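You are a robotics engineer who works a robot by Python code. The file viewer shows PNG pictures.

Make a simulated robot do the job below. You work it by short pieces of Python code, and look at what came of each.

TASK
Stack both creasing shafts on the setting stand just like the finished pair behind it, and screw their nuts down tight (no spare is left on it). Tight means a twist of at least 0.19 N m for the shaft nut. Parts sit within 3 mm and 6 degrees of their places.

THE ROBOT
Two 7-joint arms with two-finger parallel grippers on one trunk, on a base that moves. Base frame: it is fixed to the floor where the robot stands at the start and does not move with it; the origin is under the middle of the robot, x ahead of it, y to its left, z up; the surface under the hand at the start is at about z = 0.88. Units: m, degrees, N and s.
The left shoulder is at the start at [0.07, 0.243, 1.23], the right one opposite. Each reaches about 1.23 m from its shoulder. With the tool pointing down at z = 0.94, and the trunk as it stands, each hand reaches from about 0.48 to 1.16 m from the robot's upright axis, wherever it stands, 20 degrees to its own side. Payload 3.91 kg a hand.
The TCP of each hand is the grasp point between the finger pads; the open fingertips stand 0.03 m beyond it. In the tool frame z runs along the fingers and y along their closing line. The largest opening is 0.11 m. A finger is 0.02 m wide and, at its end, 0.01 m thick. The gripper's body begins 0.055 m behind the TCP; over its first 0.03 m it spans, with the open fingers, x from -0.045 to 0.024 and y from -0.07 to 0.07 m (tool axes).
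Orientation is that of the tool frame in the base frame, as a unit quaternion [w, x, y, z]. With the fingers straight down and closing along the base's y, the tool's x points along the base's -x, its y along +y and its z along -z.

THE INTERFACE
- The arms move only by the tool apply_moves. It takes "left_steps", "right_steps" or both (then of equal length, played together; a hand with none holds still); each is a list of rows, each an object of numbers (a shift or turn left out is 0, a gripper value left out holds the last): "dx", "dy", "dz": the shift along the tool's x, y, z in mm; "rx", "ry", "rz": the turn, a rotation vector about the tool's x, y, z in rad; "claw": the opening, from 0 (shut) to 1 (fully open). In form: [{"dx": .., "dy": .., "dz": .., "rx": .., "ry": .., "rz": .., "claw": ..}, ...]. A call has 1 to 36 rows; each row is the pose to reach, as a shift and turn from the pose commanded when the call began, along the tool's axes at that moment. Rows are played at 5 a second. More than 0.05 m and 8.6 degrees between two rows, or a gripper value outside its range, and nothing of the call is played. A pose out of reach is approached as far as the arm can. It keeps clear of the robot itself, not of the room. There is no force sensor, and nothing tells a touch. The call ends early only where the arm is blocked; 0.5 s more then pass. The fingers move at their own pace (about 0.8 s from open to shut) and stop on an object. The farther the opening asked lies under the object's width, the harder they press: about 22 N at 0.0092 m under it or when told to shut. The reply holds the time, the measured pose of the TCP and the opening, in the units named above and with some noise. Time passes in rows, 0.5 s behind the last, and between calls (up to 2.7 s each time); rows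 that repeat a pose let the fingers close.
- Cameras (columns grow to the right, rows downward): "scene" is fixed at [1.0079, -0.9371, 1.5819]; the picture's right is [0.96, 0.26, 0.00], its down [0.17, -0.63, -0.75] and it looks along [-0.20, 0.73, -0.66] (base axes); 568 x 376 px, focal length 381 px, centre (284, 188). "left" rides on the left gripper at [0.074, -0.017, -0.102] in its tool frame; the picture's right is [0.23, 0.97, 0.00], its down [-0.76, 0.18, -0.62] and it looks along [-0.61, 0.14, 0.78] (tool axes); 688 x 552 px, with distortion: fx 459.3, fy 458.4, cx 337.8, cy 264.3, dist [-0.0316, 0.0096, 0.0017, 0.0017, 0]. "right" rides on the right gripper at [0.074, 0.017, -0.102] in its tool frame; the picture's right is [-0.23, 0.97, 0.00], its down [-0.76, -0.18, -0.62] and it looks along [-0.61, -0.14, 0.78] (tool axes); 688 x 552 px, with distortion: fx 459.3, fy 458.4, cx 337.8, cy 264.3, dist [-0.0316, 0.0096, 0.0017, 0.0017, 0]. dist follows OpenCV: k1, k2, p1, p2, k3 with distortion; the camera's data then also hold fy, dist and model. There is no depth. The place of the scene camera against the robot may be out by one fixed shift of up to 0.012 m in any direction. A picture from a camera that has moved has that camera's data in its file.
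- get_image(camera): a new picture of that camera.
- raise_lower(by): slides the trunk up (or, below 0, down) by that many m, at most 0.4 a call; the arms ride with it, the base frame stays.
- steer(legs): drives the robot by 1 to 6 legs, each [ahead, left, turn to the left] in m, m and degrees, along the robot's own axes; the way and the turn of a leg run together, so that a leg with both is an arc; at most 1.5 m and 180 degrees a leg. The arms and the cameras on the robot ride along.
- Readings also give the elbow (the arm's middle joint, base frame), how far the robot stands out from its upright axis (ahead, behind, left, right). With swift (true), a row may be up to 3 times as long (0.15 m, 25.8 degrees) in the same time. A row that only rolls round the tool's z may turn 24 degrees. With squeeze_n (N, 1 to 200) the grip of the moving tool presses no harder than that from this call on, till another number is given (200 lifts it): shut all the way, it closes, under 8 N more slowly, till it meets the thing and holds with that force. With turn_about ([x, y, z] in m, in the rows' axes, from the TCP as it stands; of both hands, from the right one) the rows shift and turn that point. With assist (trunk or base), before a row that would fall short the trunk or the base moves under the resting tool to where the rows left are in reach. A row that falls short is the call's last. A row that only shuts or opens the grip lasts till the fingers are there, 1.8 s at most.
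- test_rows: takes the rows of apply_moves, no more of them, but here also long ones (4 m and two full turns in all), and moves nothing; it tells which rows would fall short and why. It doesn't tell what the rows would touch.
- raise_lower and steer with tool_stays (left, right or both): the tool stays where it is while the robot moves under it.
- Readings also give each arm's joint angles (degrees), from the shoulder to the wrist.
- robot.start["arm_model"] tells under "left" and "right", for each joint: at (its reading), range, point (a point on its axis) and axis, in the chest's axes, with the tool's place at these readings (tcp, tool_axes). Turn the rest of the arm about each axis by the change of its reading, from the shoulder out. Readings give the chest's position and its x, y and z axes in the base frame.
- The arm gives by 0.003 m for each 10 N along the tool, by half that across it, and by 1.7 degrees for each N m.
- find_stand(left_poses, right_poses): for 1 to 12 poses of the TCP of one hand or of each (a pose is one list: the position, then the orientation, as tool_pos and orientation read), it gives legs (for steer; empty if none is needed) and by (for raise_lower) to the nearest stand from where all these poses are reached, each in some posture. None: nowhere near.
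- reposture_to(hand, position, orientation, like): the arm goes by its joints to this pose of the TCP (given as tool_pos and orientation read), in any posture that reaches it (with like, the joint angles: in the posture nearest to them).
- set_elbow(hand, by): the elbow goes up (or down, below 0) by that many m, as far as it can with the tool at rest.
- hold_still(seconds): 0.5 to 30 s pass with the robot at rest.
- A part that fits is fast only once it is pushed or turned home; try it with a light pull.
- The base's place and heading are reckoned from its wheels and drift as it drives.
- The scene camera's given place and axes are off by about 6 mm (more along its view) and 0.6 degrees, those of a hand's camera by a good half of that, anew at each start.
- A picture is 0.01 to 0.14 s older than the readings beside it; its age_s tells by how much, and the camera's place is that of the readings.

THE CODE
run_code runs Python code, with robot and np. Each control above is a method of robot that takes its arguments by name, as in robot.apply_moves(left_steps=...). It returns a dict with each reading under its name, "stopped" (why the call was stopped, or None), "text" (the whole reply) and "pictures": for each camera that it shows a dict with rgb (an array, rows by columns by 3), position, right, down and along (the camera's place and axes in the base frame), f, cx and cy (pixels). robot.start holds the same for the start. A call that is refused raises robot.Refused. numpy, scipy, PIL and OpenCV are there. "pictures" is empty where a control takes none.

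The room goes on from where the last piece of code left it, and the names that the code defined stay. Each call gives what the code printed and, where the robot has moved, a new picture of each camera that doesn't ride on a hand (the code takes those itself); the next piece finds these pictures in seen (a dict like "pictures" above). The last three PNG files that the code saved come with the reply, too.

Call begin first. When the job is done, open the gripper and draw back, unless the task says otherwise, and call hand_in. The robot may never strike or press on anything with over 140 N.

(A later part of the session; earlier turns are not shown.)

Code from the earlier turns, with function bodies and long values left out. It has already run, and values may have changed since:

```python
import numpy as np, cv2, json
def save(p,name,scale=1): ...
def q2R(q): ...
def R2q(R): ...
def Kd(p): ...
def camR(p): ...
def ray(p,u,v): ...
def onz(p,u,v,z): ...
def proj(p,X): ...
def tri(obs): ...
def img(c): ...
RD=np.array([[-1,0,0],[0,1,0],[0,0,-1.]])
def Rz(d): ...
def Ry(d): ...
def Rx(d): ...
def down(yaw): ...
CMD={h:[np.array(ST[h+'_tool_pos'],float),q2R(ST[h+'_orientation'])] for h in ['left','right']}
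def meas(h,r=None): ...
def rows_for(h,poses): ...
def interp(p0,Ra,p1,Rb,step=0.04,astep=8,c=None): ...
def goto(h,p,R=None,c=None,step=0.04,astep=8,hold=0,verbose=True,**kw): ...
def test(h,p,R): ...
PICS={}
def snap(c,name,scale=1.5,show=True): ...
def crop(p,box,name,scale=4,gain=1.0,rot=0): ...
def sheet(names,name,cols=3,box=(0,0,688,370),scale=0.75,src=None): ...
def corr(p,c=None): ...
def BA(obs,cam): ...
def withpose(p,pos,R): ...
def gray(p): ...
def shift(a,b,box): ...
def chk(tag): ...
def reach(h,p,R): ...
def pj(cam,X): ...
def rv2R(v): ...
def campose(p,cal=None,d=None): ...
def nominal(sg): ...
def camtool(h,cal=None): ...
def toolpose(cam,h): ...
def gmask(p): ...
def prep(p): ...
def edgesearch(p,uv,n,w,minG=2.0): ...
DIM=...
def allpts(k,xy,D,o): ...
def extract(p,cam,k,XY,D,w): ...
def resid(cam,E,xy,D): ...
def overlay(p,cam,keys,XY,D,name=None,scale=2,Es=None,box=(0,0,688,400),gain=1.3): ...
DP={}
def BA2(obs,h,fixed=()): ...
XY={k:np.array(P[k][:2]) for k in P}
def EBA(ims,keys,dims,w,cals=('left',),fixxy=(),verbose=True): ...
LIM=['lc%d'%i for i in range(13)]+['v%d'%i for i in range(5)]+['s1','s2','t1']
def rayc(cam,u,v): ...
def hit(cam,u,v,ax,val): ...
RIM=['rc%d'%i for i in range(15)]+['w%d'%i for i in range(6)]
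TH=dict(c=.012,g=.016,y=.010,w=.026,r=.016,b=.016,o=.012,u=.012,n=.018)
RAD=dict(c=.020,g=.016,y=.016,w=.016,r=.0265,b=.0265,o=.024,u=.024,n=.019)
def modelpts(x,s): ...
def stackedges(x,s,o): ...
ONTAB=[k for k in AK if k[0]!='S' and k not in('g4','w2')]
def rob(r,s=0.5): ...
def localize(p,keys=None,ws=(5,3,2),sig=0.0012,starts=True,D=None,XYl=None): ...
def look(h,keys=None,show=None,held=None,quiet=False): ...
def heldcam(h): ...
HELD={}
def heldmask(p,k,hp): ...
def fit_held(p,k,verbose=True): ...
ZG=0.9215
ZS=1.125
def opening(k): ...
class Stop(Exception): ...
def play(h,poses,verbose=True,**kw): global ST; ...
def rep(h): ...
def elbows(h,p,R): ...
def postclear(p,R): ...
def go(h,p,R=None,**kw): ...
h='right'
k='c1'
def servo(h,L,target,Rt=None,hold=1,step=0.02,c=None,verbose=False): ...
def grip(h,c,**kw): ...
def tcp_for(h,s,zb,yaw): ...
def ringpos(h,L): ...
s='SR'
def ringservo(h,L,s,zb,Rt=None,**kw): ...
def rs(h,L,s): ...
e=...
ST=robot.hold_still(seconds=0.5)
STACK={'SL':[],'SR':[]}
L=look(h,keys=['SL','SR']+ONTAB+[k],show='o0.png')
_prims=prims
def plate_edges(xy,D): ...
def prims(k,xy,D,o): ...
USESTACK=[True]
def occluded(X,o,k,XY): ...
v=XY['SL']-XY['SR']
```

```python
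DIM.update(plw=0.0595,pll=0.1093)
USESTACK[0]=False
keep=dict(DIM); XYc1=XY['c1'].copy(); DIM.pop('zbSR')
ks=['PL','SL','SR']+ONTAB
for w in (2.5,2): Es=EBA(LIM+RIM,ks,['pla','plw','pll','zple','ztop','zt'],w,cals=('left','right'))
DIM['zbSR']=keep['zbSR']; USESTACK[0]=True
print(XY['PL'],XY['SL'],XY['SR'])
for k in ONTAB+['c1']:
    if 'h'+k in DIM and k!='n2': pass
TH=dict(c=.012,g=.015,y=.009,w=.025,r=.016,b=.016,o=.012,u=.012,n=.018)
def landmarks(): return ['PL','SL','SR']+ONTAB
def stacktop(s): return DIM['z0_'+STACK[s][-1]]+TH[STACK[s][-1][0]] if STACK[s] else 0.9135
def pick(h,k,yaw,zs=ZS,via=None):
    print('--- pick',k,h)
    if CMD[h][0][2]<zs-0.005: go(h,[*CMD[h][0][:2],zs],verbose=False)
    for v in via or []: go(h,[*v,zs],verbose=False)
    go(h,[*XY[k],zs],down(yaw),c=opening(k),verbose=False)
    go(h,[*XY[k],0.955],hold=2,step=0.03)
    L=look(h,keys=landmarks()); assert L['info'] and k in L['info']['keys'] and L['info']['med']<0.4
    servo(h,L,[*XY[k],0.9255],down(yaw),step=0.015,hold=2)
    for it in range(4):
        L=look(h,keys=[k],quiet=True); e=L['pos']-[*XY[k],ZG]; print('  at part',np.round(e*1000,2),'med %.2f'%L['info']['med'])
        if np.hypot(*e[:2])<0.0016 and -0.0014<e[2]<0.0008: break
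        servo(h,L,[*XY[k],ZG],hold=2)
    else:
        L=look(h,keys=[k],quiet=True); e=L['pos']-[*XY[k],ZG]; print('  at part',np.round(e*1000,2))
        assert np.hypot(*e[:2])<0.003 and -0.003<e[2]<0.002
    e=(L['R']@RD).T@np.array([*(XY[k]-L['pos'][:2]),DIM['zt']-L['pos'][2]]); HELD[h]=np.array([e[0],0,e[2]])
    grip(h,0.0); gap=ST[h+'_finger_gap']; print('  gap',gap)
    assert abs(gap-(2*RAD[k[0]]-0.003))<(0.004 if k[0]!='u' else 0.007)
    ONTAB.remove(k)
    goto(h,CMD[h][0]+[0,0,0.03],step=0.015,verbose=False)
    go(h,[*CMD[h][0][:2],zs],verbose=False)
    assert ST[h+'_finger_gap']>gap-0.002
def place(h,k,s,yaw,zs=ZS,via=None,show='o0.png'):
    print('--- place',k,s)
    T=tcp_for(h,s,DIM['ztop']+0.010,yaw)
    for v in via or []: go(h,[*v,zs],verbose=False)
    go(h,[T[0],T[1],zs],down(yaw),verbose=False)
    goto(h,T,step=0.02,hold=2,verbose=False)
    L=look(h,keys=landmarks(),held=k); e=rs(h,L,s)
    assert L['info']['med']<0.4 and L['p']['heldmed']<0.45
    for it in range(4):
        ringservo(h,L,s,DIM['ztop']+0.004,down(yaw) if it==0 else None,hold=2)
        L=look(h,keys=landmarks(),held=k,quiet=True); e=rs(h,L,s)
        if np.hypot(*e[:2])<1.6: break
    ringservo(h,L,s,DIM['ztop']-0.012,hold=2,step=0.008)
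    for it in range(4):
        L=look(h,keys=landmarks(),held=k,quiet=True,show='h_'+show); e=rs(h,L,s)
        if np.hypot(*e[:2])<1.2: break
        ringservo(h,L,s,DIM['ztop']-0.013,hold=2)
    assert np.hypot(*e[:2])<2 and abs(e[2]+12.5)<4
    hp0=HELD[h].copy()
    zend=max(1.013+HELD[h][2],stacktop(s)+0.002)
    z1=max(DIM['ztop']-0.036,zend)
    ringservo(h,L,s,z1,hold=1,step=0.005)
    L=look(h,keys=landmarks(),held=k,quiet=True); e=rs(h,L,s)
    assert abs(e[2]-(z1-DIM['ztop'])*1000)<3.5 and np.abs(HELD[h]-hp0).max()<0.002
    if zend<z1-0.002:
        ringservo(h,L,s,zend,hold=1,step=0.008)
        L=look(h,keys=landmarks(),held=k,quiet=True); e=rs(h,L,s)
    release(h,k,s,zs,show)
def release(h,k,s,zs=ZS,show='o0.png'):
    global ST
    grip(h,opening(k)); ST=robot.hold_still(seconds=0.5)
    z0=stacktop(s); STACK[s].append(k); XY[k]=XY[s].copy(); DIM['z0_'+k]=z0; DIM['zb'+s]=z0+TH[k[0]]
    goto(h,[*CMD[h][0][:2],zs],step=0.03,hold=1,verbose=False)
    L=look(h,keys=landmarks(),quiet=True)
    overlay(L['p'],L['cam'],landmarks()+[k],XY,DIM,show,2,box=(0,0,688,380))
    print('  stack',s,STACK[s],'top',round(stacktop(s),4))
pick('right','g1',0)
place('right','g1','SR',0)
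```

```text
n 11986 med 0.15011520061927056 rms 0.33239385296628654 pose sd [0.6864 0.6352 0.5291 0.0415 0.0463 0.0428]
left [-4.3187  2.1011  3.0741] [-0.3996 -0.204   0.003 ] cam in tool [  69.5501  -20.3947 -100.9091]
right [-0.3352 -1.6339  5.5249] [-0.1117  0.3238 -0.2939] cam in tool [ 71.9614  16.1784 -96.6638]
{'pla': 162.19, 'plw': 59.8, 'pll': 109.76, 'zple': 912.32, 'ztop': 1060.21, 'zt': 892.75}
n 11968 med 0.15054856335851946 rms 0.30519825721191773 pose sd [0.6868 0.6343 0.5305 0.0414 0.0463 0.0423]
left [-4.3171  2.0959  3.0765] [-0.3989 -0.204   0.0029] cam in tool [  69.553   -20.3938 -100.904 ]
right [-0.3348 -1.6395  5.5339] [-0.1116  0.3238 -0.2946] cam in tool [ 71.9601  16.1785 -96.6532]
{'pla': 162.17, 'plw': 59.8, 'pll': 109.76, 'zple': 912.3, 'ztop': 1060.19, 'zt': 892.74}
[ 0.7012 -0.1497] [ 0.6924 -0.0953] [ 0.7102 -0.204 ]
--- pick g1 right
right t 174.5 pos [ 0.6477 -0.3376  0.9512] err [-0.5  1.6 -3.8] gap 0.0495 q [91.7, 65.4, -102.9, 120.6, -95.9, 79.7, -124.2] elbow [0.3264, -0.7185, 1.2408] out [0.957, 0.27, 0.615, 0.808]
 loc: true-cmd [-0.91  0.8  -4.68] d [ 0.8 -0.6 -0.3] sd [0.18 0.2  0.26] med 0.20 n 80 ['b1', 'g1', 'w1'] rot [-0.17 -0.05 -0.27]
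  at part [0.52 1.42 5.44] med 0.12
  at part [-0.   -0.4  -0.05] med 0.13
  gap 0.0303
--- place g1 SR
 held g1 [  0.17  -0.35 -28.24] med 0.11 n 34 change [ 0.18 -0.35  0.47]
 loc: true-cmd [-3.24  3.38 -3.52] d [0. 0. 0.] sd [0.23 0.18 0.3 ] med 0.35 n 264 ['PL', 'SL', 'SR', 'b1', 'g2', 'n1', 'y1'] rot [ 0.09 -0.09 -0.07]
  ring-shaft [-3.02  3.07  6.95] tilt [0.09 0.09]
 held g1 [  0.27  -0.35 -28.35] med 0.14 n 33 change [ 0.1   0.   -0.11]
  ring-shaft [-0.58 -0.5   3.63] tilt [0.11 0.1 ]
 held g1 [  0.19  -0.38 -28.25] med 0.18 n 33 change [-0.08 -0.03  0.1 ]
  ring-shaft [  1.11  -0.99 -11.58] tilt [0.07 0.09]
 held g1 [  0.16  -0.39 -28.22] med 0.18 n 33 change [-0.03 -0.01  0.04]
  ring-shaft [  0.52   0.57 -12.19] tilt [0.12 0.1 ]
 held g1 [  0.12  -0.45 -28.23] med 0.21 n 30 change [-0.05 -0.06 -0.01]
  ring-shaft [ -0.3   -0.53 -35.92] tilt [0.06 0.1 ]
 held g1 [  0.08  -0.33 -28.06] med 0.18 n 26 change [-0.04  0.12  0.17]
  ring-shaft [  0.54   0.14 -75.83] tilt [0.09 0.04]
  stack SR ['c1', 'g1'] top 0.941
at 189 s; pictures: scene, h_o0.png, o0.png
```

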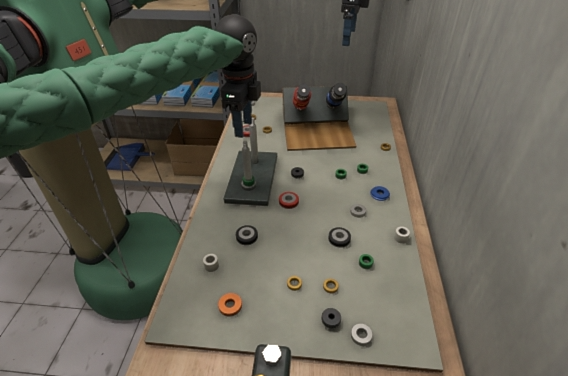

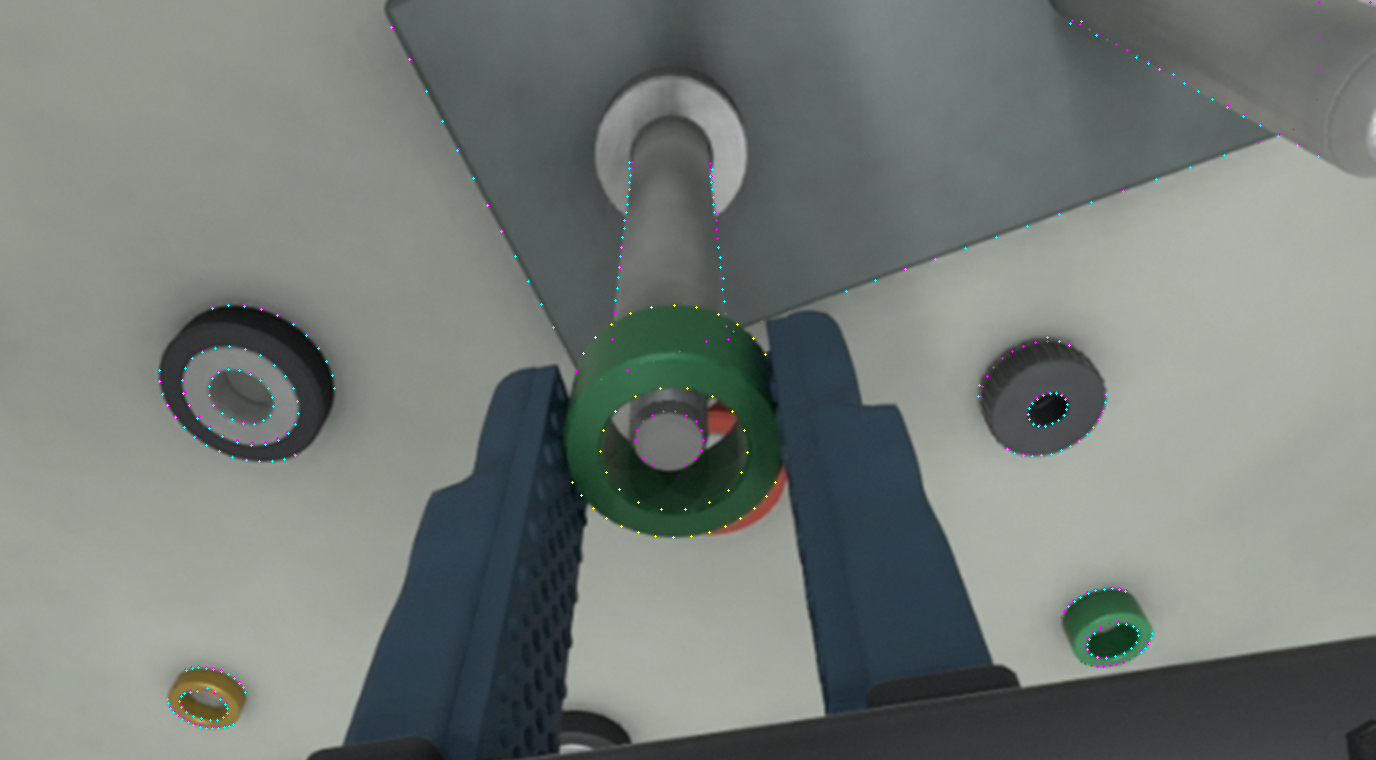

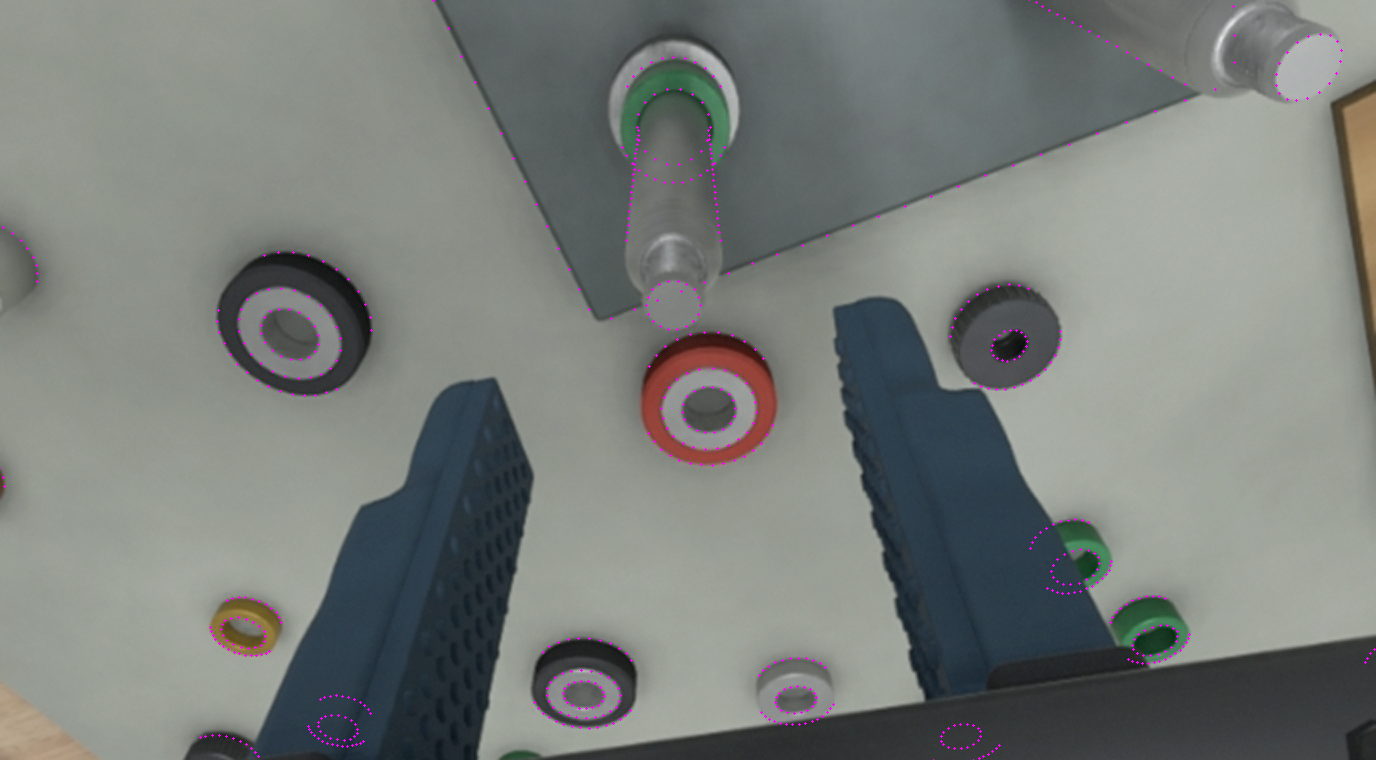

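```python
import scipy.optimize as _so
def least_squares(f,x0,**kw):
    x0=np.array(x0,float)
    if 'jac' in kw:
        j=kw['jac']; kw['jac']=lambda z:j(x0+z)
    s=_so.least_squares(lambda z:f(x0+z),np.zeros_like(x0),**kw); s.x=x0+s.x; return s
pick('right','y1',0)
place('right','y1','SR',0,show='o0.png')
pick('right','r1',-170)
place('right','r1','SR',0,show='o1.png')
```

```text
--- pick y1 right
right t 194.0 pos [ 0.9029 -0.4649  0.9545] err [ 0.4  0.8 -0.5] gap 0.0505 q [89.9, 52.1, -99.0, 78.5, -88.5, 80.5, -153.6] elbow [0.4309, -0.6459, 1.2322] out [0.959, 0.27, 0.616, 0.733]
 loc: true-cmd [-0.1   0.78 -1.24] d [ 0.  -0.4 -0.3] sd [0.19 0.22 0.31] med 0.14 n 88 ['y1', 'y2'] rot [ 0.22 -0.01 -0.16]
  at part [-1.11  0.84  3.77] med 0.18
  at part [ 0.24 -0.08 -0.01] med 0.18
  gap 0.0304
--- place y1 SR
 held y1 [ -0.08  -0.36 -28.31] med 0.13 n 35 change [ 0.21 -0.36  0.44]
 loc: true-cmd [-1.96  2.05  0.69] d [ 0.1 -0.1 -0.7] sd [0.16 0.16 0.18] med 0.15 n 250 ['PL', 'SL', 'SR', 'b1', 'b2', 'g2', 'n1'] rot [-0.11  0.11 -0.16]
  ring-shaft [-1.81  1.64 11.14] tilt [-0.12 -0.11]
 held y1 [ -0.07  -0.37 -28.33] med 0.16 n 34 change [ 0.   -0.01 -0.02]
  ring-shaft [-0.22 -0.17  3.57] tilt [0.3 0.1]
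 held y1 [ -0.16  -0.37 -28.24] med 0.15 n 35 change [-0.09 -0.    0.08]
  ring-shaft [  0.56   0.34 -13.13] tilt [0.34 0.03]
 held y1 [  0.08  -0.44 -28.76] med 0.16 n 32 change [ 0.24 -0.07 -0.52]
  ring-shaft [ -0.28  -0.26 -36.84] tilt [0.29 0.03]
 held y1 [ -0.01  -0.43 -28.53] med 0.17 n 28 change [-0.09  0.01  0.23]
  ring-shaft [ -0.34  -0.4  -75.67] tilt [0.31 0.12]
  stack SR ['c1', 'g1', 'y1'] top 0.95
--- pick r1 right
right t 216.9 pos [ 0.8234 -0.2138  0.9533] err [-2.6  2.5 -1.7] gap 0.0714 q [96.2, 42.3, -108.0, 96.9, -87.7, 75.4, 43.8] elbow [0.4912, -0.5794, 1.2729] out [0.957, 0.27, 0.617, 0.674]
 loc: true-cmd [-3.25  1.74 -2.88] d [-1.2  0.1  0.1] sd [0.21 0.21 0.22] med 0.31 n 97 ['n1', 'r1'] rot [-0.12 -0.2  -0.19]
  at part [ 0.27 -1.77  5.11] med 0.43
  at part [-0.15  0.36  0.64] med 0.35
  gap 0.0537
--- place r1 SR
 held r1 [ -0.06  -0.41 -30.04] med 0.52 n 58 change [-0.04 -0.41 -0.64]
 loc: true-cmd [-3.96  1.87 -1.96] d [-0.3  0.  -0. ] sd [0.19 0.26 0.24] med 0.19 n 158 ['PL', 'SL', 'SR', 'b1', 'b2'] rot [-0.04 -0.04 -0.3 ]
  ring-shaft [-3.98  1.43  7.41] tilt [ 0.04 -0.04]
Traceback (most recent call last):
  File "code38", line 11, in <module>
    place('right','r1','SR',0,show='o1.png')
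    ~~~~~^^^^^^^^^^^^^^^^^^^^^^^^^^^^^^^^^^^
  File "code37", line 43, in place
    assert L['info']['med']<0.4 and L['p']['heldmed']<0.45
           ^^^^^^^^^^^^^^^^^^^^^^^^^^^^^^^^^^^^^^^^^^^^^^^
AssertionError
at 228 s; pictures: scene, h_o0.png, o0.png
```

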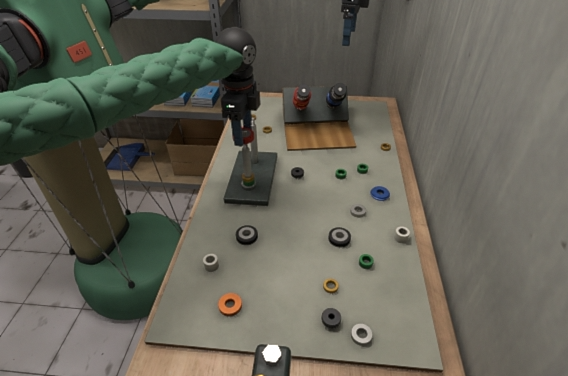

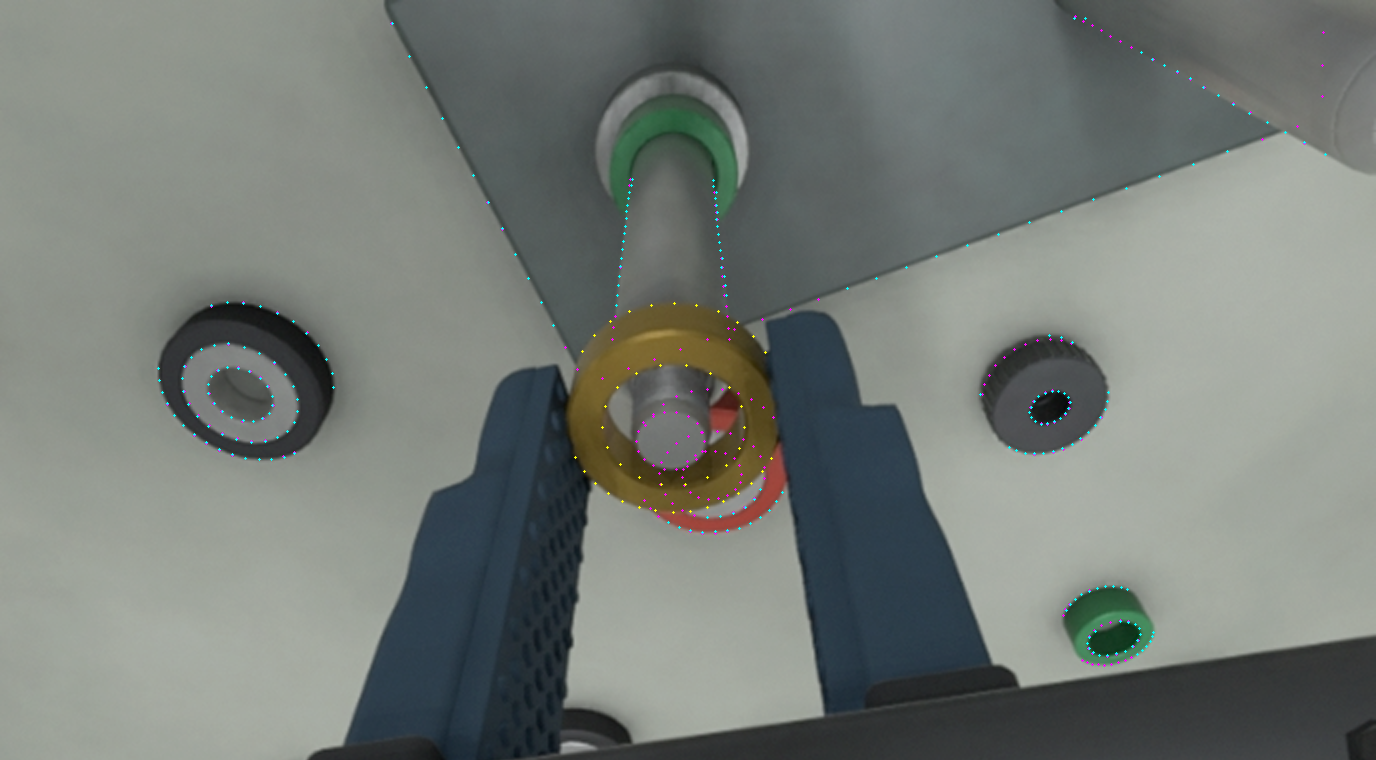

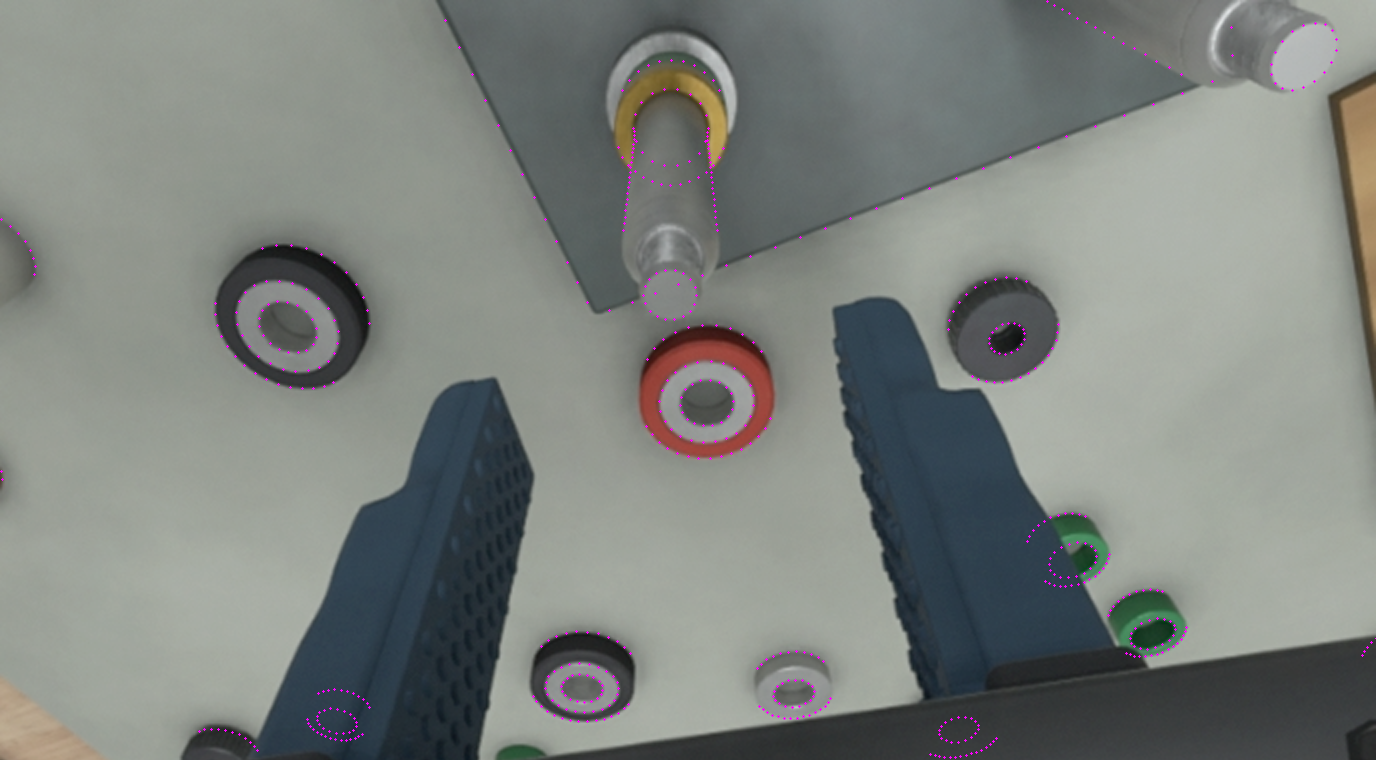

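```python
L=look('right',keys=landmarks(),held='r1',show='o0.png')
```

```text
held r1 [ -0.05  -0.43 -30.05] med 0.57 n 59 change [ 0.01 -0.01 -0.01]
 loc: true-cmd [-3.97  1.87 -1.96] d [-0.3  0.  -0. ] sd [0.19 0.26 0.24] med 0.19 n 157 ['PL', 'SL', 'SR', 'b1', 'b2'] rot [-0.04 -0.04 -0.3 ]
at 228 s; pictures: o0.png
```

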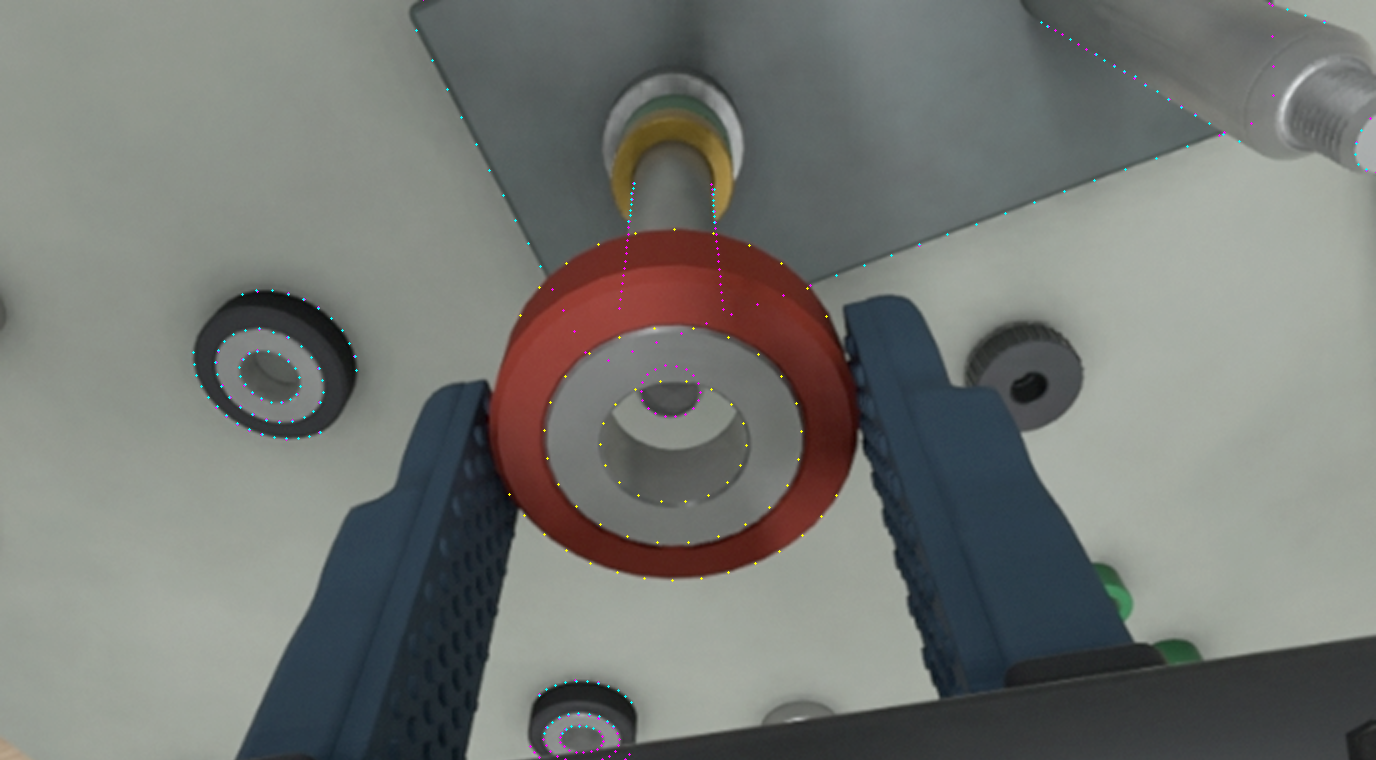

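```python
RAD.update(r=.0275,b=.0275)
def place(h,k,s,yaw,zs=ZS,via=None,show='o0.png'):
    print('--- place',k,s)
    T=tcp_for(h,s,DIM['ztop']+0.010,yaw)
    for v in via or []: go(h,[*v,zs],verbose=False)
    go(h,[T[0],T[1],zs],down(yaw),verbose=False)
    goto(h,T,step=0.02,hold=2,verbose=False)
    L=look(h,keys=landmarks(),held=k); e=rs(h,L,s)
    assert L['info']['med']<0.4 and L['p']['heldmed']<0.8
    for it in range(4):
        ringservo(h,L,s,DIM['ztop']+0.004,down(yaw) if it==0 else None,hold=2)
        L=look(h,keys=landmarks(),held=k,quiet=True); e=rs(h,L,s)
        if np.hypot(*e[:2])<1.6: break
    ringservo(h,L,s,DIM['ztop']-0.012,hold=2,step=0.008)
    for it in range(4):
        L=look(h,keys=landmarks(),held=k,quiet=True); e=rs(h,L,s)
        if np.hypot(*e[:2])<1.2: break
        ringservo(h,L,s,DIM['ztop']-0.013,hold=2)
    assert np.hypot(*e[:2])<2 and abs(e[2]+12.5)<4
    hp0=HELD[h].copy()
    zend=max(1.013+HELD[h][2],stacktop(s)+0.002)
    z1=max(DIM['ztop']-0.036,zend)
    ringservo(h,L,s,z1,hold=1,step=0.005)
    L=look(h,keys=landmarks(),held=k,quiet=True); e=rs(h,L,s)
    assert abs(e[2]-(z1-DIM['ztop'])*1000)<3.5 and np.abs(HELD[h]-hp0).max()<0.002
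    if zend<z1-0.002:
        ringservo(h,L,s,zend,hold=1,step=0.008)
        L=look(h,keys=landmarks(),held=k,quiet=True); e=rs(h,L,s)
    release(h,k,s,zs,show)
place('right','r1','SR',0,show='o0.png')
pick('right','y2',0)
place('right','y2','SR',0,show='o1.png')
```

```text
--- place r1 SR
 held r1 [ -0.04  -0.44 -30.04] med 0.65 n 60 change [ 0.01 -0.01  0.01]
 loc: true-cmd [-3.27  1.48 -1.35] d [-0.5 -0.5 -1.1] sd [0.18 0.27 0.22] med 0.15 n 158 ['PL', 'SL', 'SR', 'b1', 'b2'] rot [-0.04 -0.04 -0.33]
  ring-shaft [-3.24  1.45  8.66] tilt [ 0.04 -0.04]
 held r1 [ -0.03  -0.43 -30.07] med 0.58 n 59 change [ 0.01  0.01 -0.03]
  ring-shaft [ 0.25 -0.24  4.88] tilt [ 0.   -0.11]
 held r1 [ -0.    -0.37 -30.18] med 0.48 n 60 change [ 0.02  0.06 -0.11]
  ring-shaft [  0.52  -0.34 -12.86] tilt [-0.02 -0.01]
 held r1 [ -0.07  -0.27 -30.21] med 0.44 n 57 change [-0.07  0.1  -0.03]
  ring-shaft [  0.43   0.38 -36.29] tilt [-0.12 -0.15]
 held r1 [ -0.24  -0.27 -29.9 ] med 0.45 n 54 change [-0.16 -0.    0.3 ]
  ring-shaft [ -1.    -0.19 -76.58] tilt [ 0.25 -0.04]
  stack SR ['c1', 'g1', 'y1', 'r1'] top 0.966
--- pick y2 right
right t 241.5 pos [ 0.9776 -0.4519  0.9539] err [-2.1  0.6 -1.1] gap 0.0503 q [88.1, 43.3, -97.1, 63.8, -87.9, 81.2, -159.8] elbow [0.4889, -0.5887, 1.2236] out [1.032, 0.27, 0.617, 0.671]
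 loc: true-cmd [-1.74  0.66 -2.36] d [-0.3  0.9 -0.6] sd [0.22 0.22 0.27] med 0.22 n 71 ['n2', 'y2'] rot [ 0.   -0.04  0.15]
  at part [ 0.55 -0.05  5.18] med 0.15
  at part [-0.52  0.23 -0.38] med 0.18
  gap 0.031
--- place y2 SR
 held y2 [  0.76  -0.39 -28.69] med 0.11 n 35 change [ 0.26 -0.39 -0.32]
 loc: true-cmd [-0.71  1.22 -2.22] d [-0.4 -0.9 -0. ] sd [0.2  0.15 0.25] med 0.17 n 246 ['PL', 'SL', 'SR', 'b1', 'b2', 'g2', 'n1'] rot [-0.21 -0.01 -0.33]
  ring-shaft [-0.45  0.72  7.46] tilt [ 0.   -0.21]
 held y2 [  0.75  -0.37 -28.69] med 0.11 n 35 change [-0.01  0.02  0.  ]
  ring-shaft [-0.07 -0.06  3.38] tilt [-0.07 -0.19]
 held y2 [  0.7   -0.36 -28.64] med 0.10 n 33 change [-0.05  0.01  0.05]
  ring-shaft [ -1.7    0.62 -12.68] tilt [-0.05 -0.18]
 held y2 [  0.63  -0.36 -28.56] med 0.13 n 36 change [-0.07  0.    0.08]
  ring-shaft [  0.38  -0.5  -11.99] tilt [-0.09 -0.17]
 held y2 [  0.55  -0.36 -28.52] med 0.17 n 36 change [-0.07 -0.    0.04]
  ring-shaft [ -0.2    0.37 -35.55] tilt [-0.05 -0.18]
 held y2 [  0.64  -0.34 -28.78] med 0.20 n 29 change [ 0.08  0.02 -0.26]
  ring-shaft [  0.49  -0.28 -76.27] tilt [-0.06 -0.19]
  stack SR ['c1', 'g1', 'y1', 'r1', 'y2'] top 0.975
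at 259 s; pictures: scene, o0.png, o1.png
```

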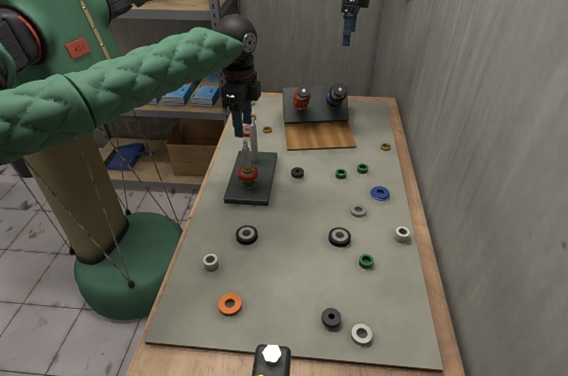

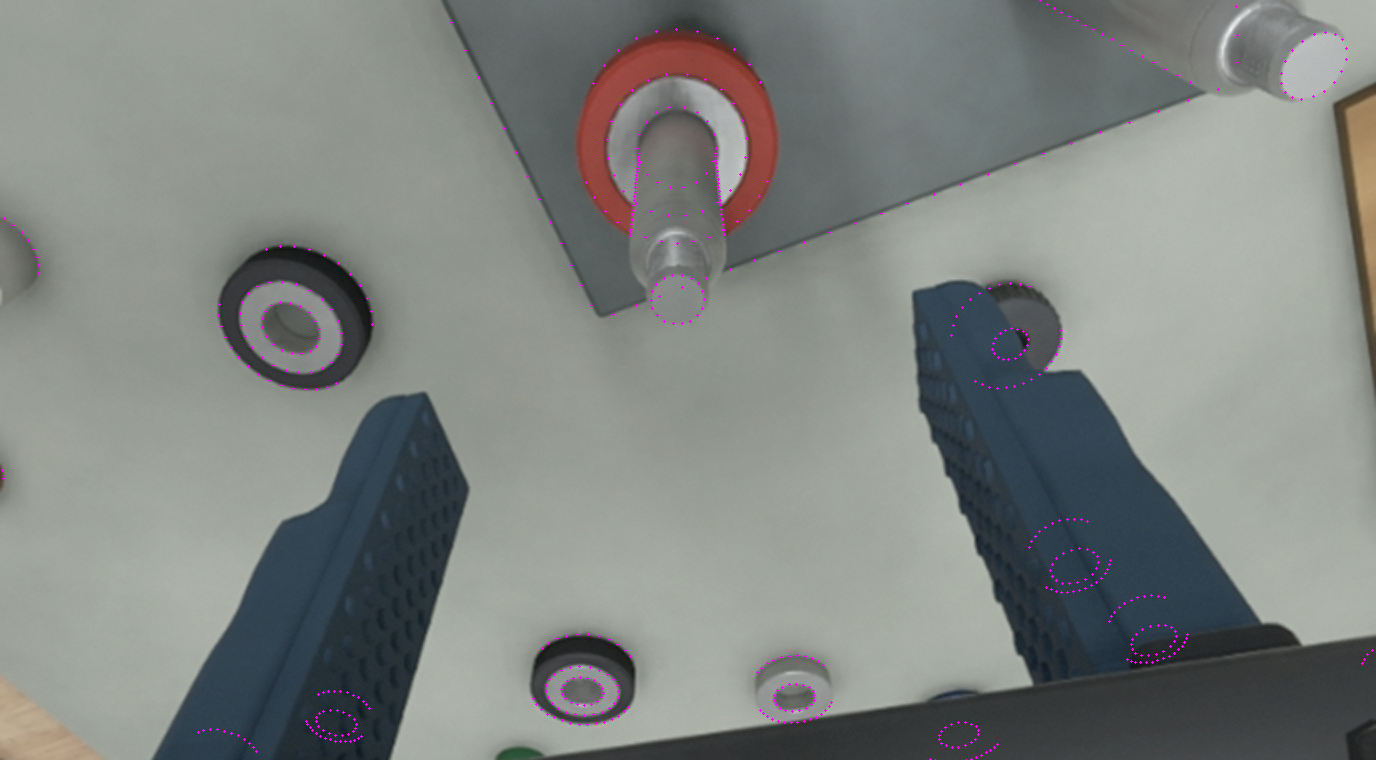

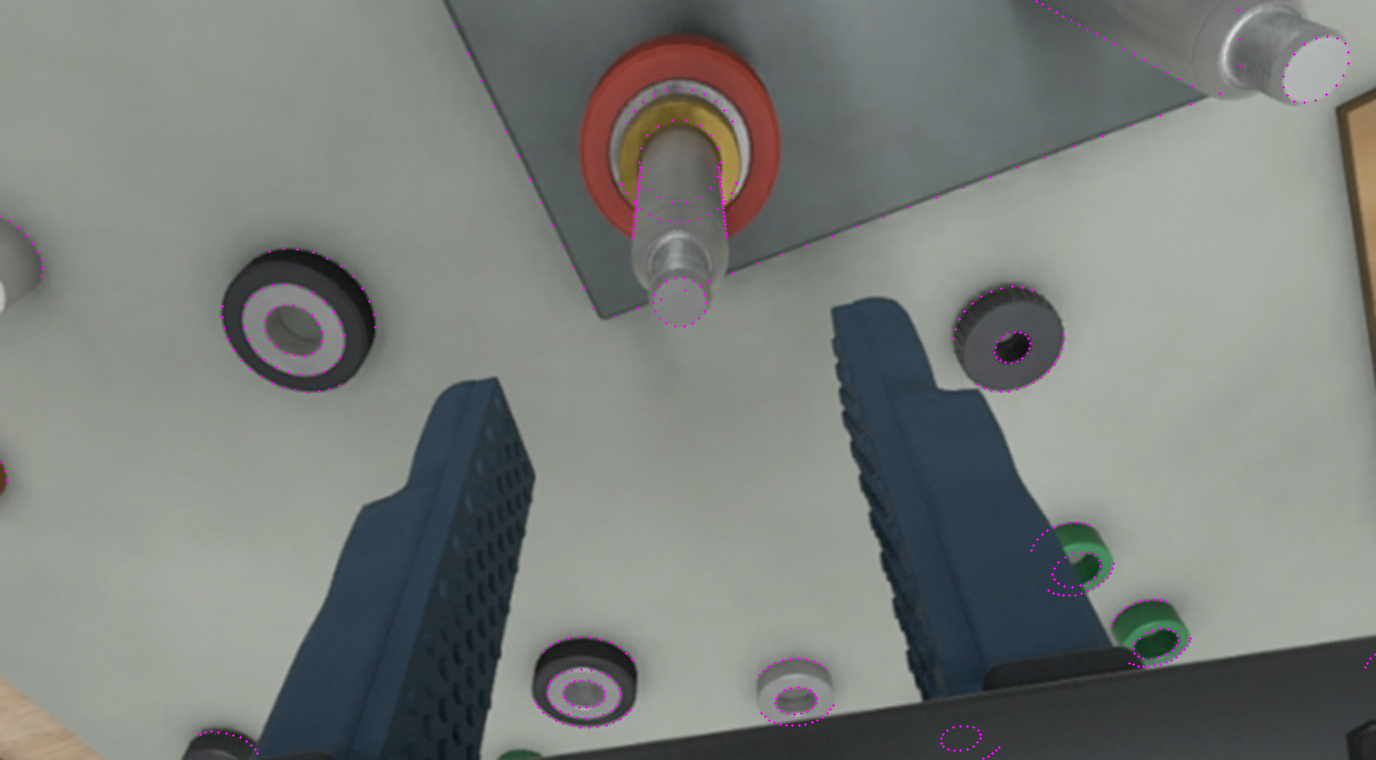

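```python
pick('right','o',0)
place('right','o','SR',0,show='o0.png')
go('right',[0.60,0.0,1.135],down(10))
go('right',[*XY['c3'],1.135],down(10))
```

```text
--- pick o right
right t 263.5 pos [ 0.7843 -0.5472  0.9546] err [-2.5  3.  -0.4] gap 0.0657 q [85.9, 67.2, -95.2, 93.0, -92.6, 80.3, -154.1] elbow [0.3132, -0.7302, 1.2351] out [0.957, 0.27, 0.616, 0.81]
 loc: true-cmd [-2.53  3.46 -1.88] d [ 0.1  0.1 -0.4] sd [0.25 0.22 0.39] med 0.15 n 44 ['o'] rot [ 0.07 -0.31  0.22]
  at part [ 0.87 -1.28  2.6 ] med 0.21
  at part [-0.57 -0.07  0.24] med 0.17
  gap 0.0459
--- place o SR
 held o [  0.59  -0.23 -28.57] med 0.21 n 39 change [-0.14 -0.23  0.43]
 loc: true-cmd [-1.58  2.23 -2.82] d [-0.6 -0.3 -2. ] sd [0.2  0.22 0.23] med 0.18 n 178 ['PL', 'SL', 'SR', 'b1', 'b2', 'n1'] rot [-0.15 -0.09 -0.36]
  ring-shaft [-1.68  1.92  7.61] tilt [ 0.09 -0.15]
 held o [  0.56  -0.23 -28.54] med 0.17 n 41 change [-0.03  0.    0.03]
  ring-shaft [ 0.25 -0.33  4.24] tilt [ 0.14 -0.07]
 held o [  0.48  -0.16 -28.45] med 0.16 n 41 change [-0.08  0.08  0.09]
  ring-shaft [  0.4   -0.32 -12.82] tilt [ 0.1  -0.08]
 held o [  0.55  -0.24 -28.74] med 0.18 n 37 change [ 0.08 -0.09 -0.28]
  ring-shaft [  0.04  -0.35 -35.3 ] tilt [ 0.02 -0.06]
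 held o [  0.22  -0.33 -28.7 ] med 0.21 n 30 change [-0.33 -0.09  0.04]
  ring-shaft [ -0.21  -0.45 -73.95] tilt [ 0.07 -0.07]
  stack SR ['c1', 'g1', 'y1', 'r1', 'y2', 'o'] top 0.987
right t 283.8 pos [0.5975 0.0036 1.1361] err [-2.5  3.6  1.1] gap 0.0665 q [96.6, 31.7, -88.1, 121.5, -83.0, 91.8, -100.0] elbow [0.5464, -0.4975, 1.3109] out [0.957, 0.27, 0.62, 0.57]
right t 286.2 pos [0.5497 0.2711 1.1306] err [-1.5  2.4 -4.4] gap 0.0665 q [97.7, 2.3, -88.7, 104.7, -82.8, 89.8, -87.5] elbow [0.61, -0.2281, 1.3266] out [0.957, 0.27, 0.622, 0.315]
at 286 s; pictures: scene, o0.png
```

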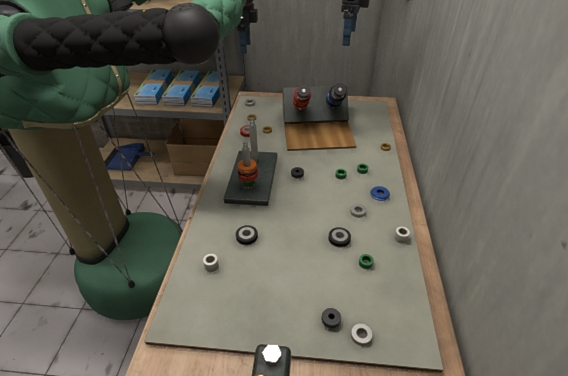

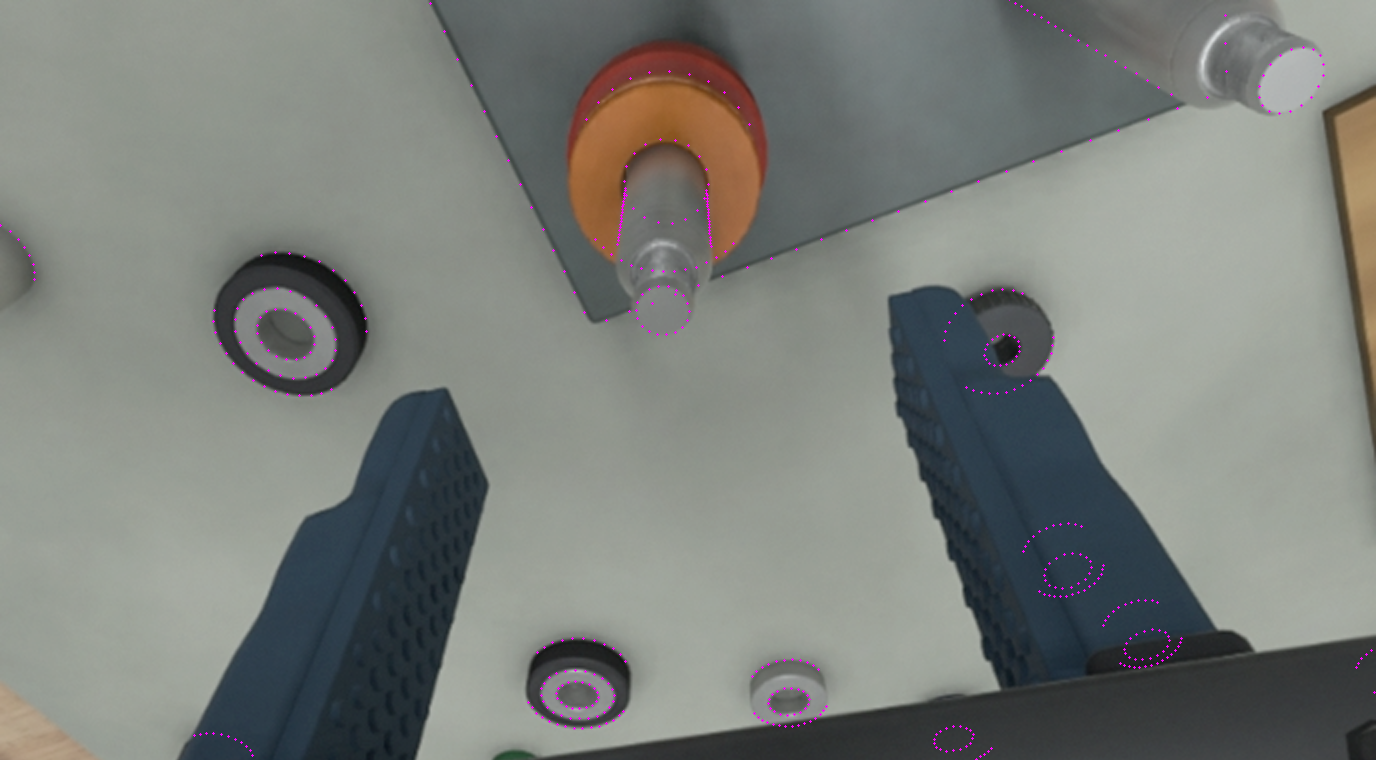

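```python
pick('right','c3',10)
print(ST['right_elbow'])
place('right','c3','SL',0,via=[(0.58,0.05)],show='o0.png')
pick('right','w1',0)
place('right','w1','SL',0,show='o1.png')
```

```text
--- pick c3 right
right t 289.6 pos [0.5525 0.269  0.9522] err [ 1.3  0.3 -2.8] gap 0.0585 q [87.7, 1.6, -99.3, 103.7, -95.1, 81.8, -87.3] elbow [0.6093, -0.2198, 1.2263] out [0.957, 0.27, 0.621, 0.313]
 loc: true-cmd [ 0.92  2.13 -4.71] d [ 0.4 -0.6 -0.6] sd [0.18 0.2  0.27] med 0.36 n 120 ['c3', 'y3', 'y4'] rot [-0.29  0.02 -0.04]
  at part [-1.17 -1.18  5.05] med 0.25
  at part [-0.1  -0.02  0.32] med 0.21
  gap 0.038
[0.6087, -0.2281, 1.3211]
--- place c3 SL
 held c3 [ -0.17  -0.33 -28.86] med 0.22 n 31 change [-0.12 -0.33  0.22]
 loc: true-cmd [-1.36  0.92 -1.43] d [-0.1  1.   0.1] sd [0.18 0.18 0.17] med 0.18 n 181 ['PL', 'SL', 'SR', 'b1', 'g2'] rot [-0.14  0.08 -0.14]
  ring-shaft [-1.53  0.52  8.79] tilt [-0.08 -0.14]
 held c3 [ -0.21  -0.24 -28.81] med 0.22 n 32 change [-0.03  0.09  0.05]
  ring-shaft [0.58 0.68 3.38] tilt [-0.05 -0.13]
 held c3 [ -0.35  -0.25 -28.6 ] med 0.21 n 34 change [-0.14 -0.01  0.21]
  ring-shaft [ -1.05   0.42 -12.75] tilt [-0.08 -0.03]
 held c3 [ -0.42  -0.16 -28.38] med 0.20 n 32 change [-0.07  0.09  0.22]
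  ring-shaft [ -0.53   0.31 -35.46] tilt [ 0.1  -0.05]
 held c3 [ -0.2   -0.39 -28.9 ] med 0.14 n 27 change [ 0.21 -0.23 -0.52]
  ring-shaft [  0.23  -0.26 -77.08] tilt [-0.09 -0.07]
  stack SL ['c3'] top 0.9255
--- pick w1 right
right t 311.5 pos [ 0.7065 -0.4683  0.9514] err [-2.5 -2.6 -3.6] gap 0.0495 q [80.7, 70.4, -90.8, 108.1, -96.6, 81.2, -141.8] elbow [0.2814, -0.7386, 1.2235] out [0.957, 0.27, 0.617, 0.825]
 loc: true-cmd [-2.79 -1.49 -3.35] d [ 0.6 -0.8 -0.1] sd [0.2  0.21 0.25] med 0.30 n 100 ['b1', 'w1'] rot [ 0.13 -0.26 -0.19]
  at part [1.68 1.79 4.92] med 0.29
  at part [-0.05  0.06  0.91] med 0.26
  at part [ 0.83  0.01 -0.05] med 0.22
  gap 0.0313
--- place w1 SL
 held w1 [ -0.32  -0.34 -28.72] med 0.15 n 37 change [ 0.35 -0.34 -0.  ]
 loc: true-cmd [-1.98  2.66 -3.74] d [-0.2 -1.4  0.5] sd [0.2  0.17 0.18] med 0.18 n 167 ['PL', 'SL', 'SR', 'b1'] rot [-0.22 -0.17 -0.15]
  ring-shaft [-1.54  2.21  6.26] tilt [ 0.17 -0.22]
 held w1 [ -0.3   -0.32 -28.75] med 0.13 n 37 change [ 0.02  0.02 -0.03]
  ring-shaft [-0.69 -0.59  4.06] tilt [-0.01  0.25]
 held w1 [ -0.25  -0.33 -28.79] med 0.10 n 37 change [ 0.05 -0.01 -0.05]
  ring-shaft [ -0.3    0.67 -11.75] tilt [0.   0.24]
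 held w1 [ -0.41  -0.17 -28.48] med 0.16 n 35 change [-0.16  0.16  0.31]
  ring-shaft [  0.64  -0.38 -33.33] tilt [-0.12  0.3 ]
 held w1 [ -0.15  -0.26 -29.18] med 0.14 n 24 change [ 0.26 -0.09 -0.7 ]
  ring-shaft [  0.74  -0.31 -76.36] tilt [-0.02  0.25]
  stack SL ['c3', 'w1'] top 0.9505
at 328 s; pictures: scene, o0.png, o1.png
```

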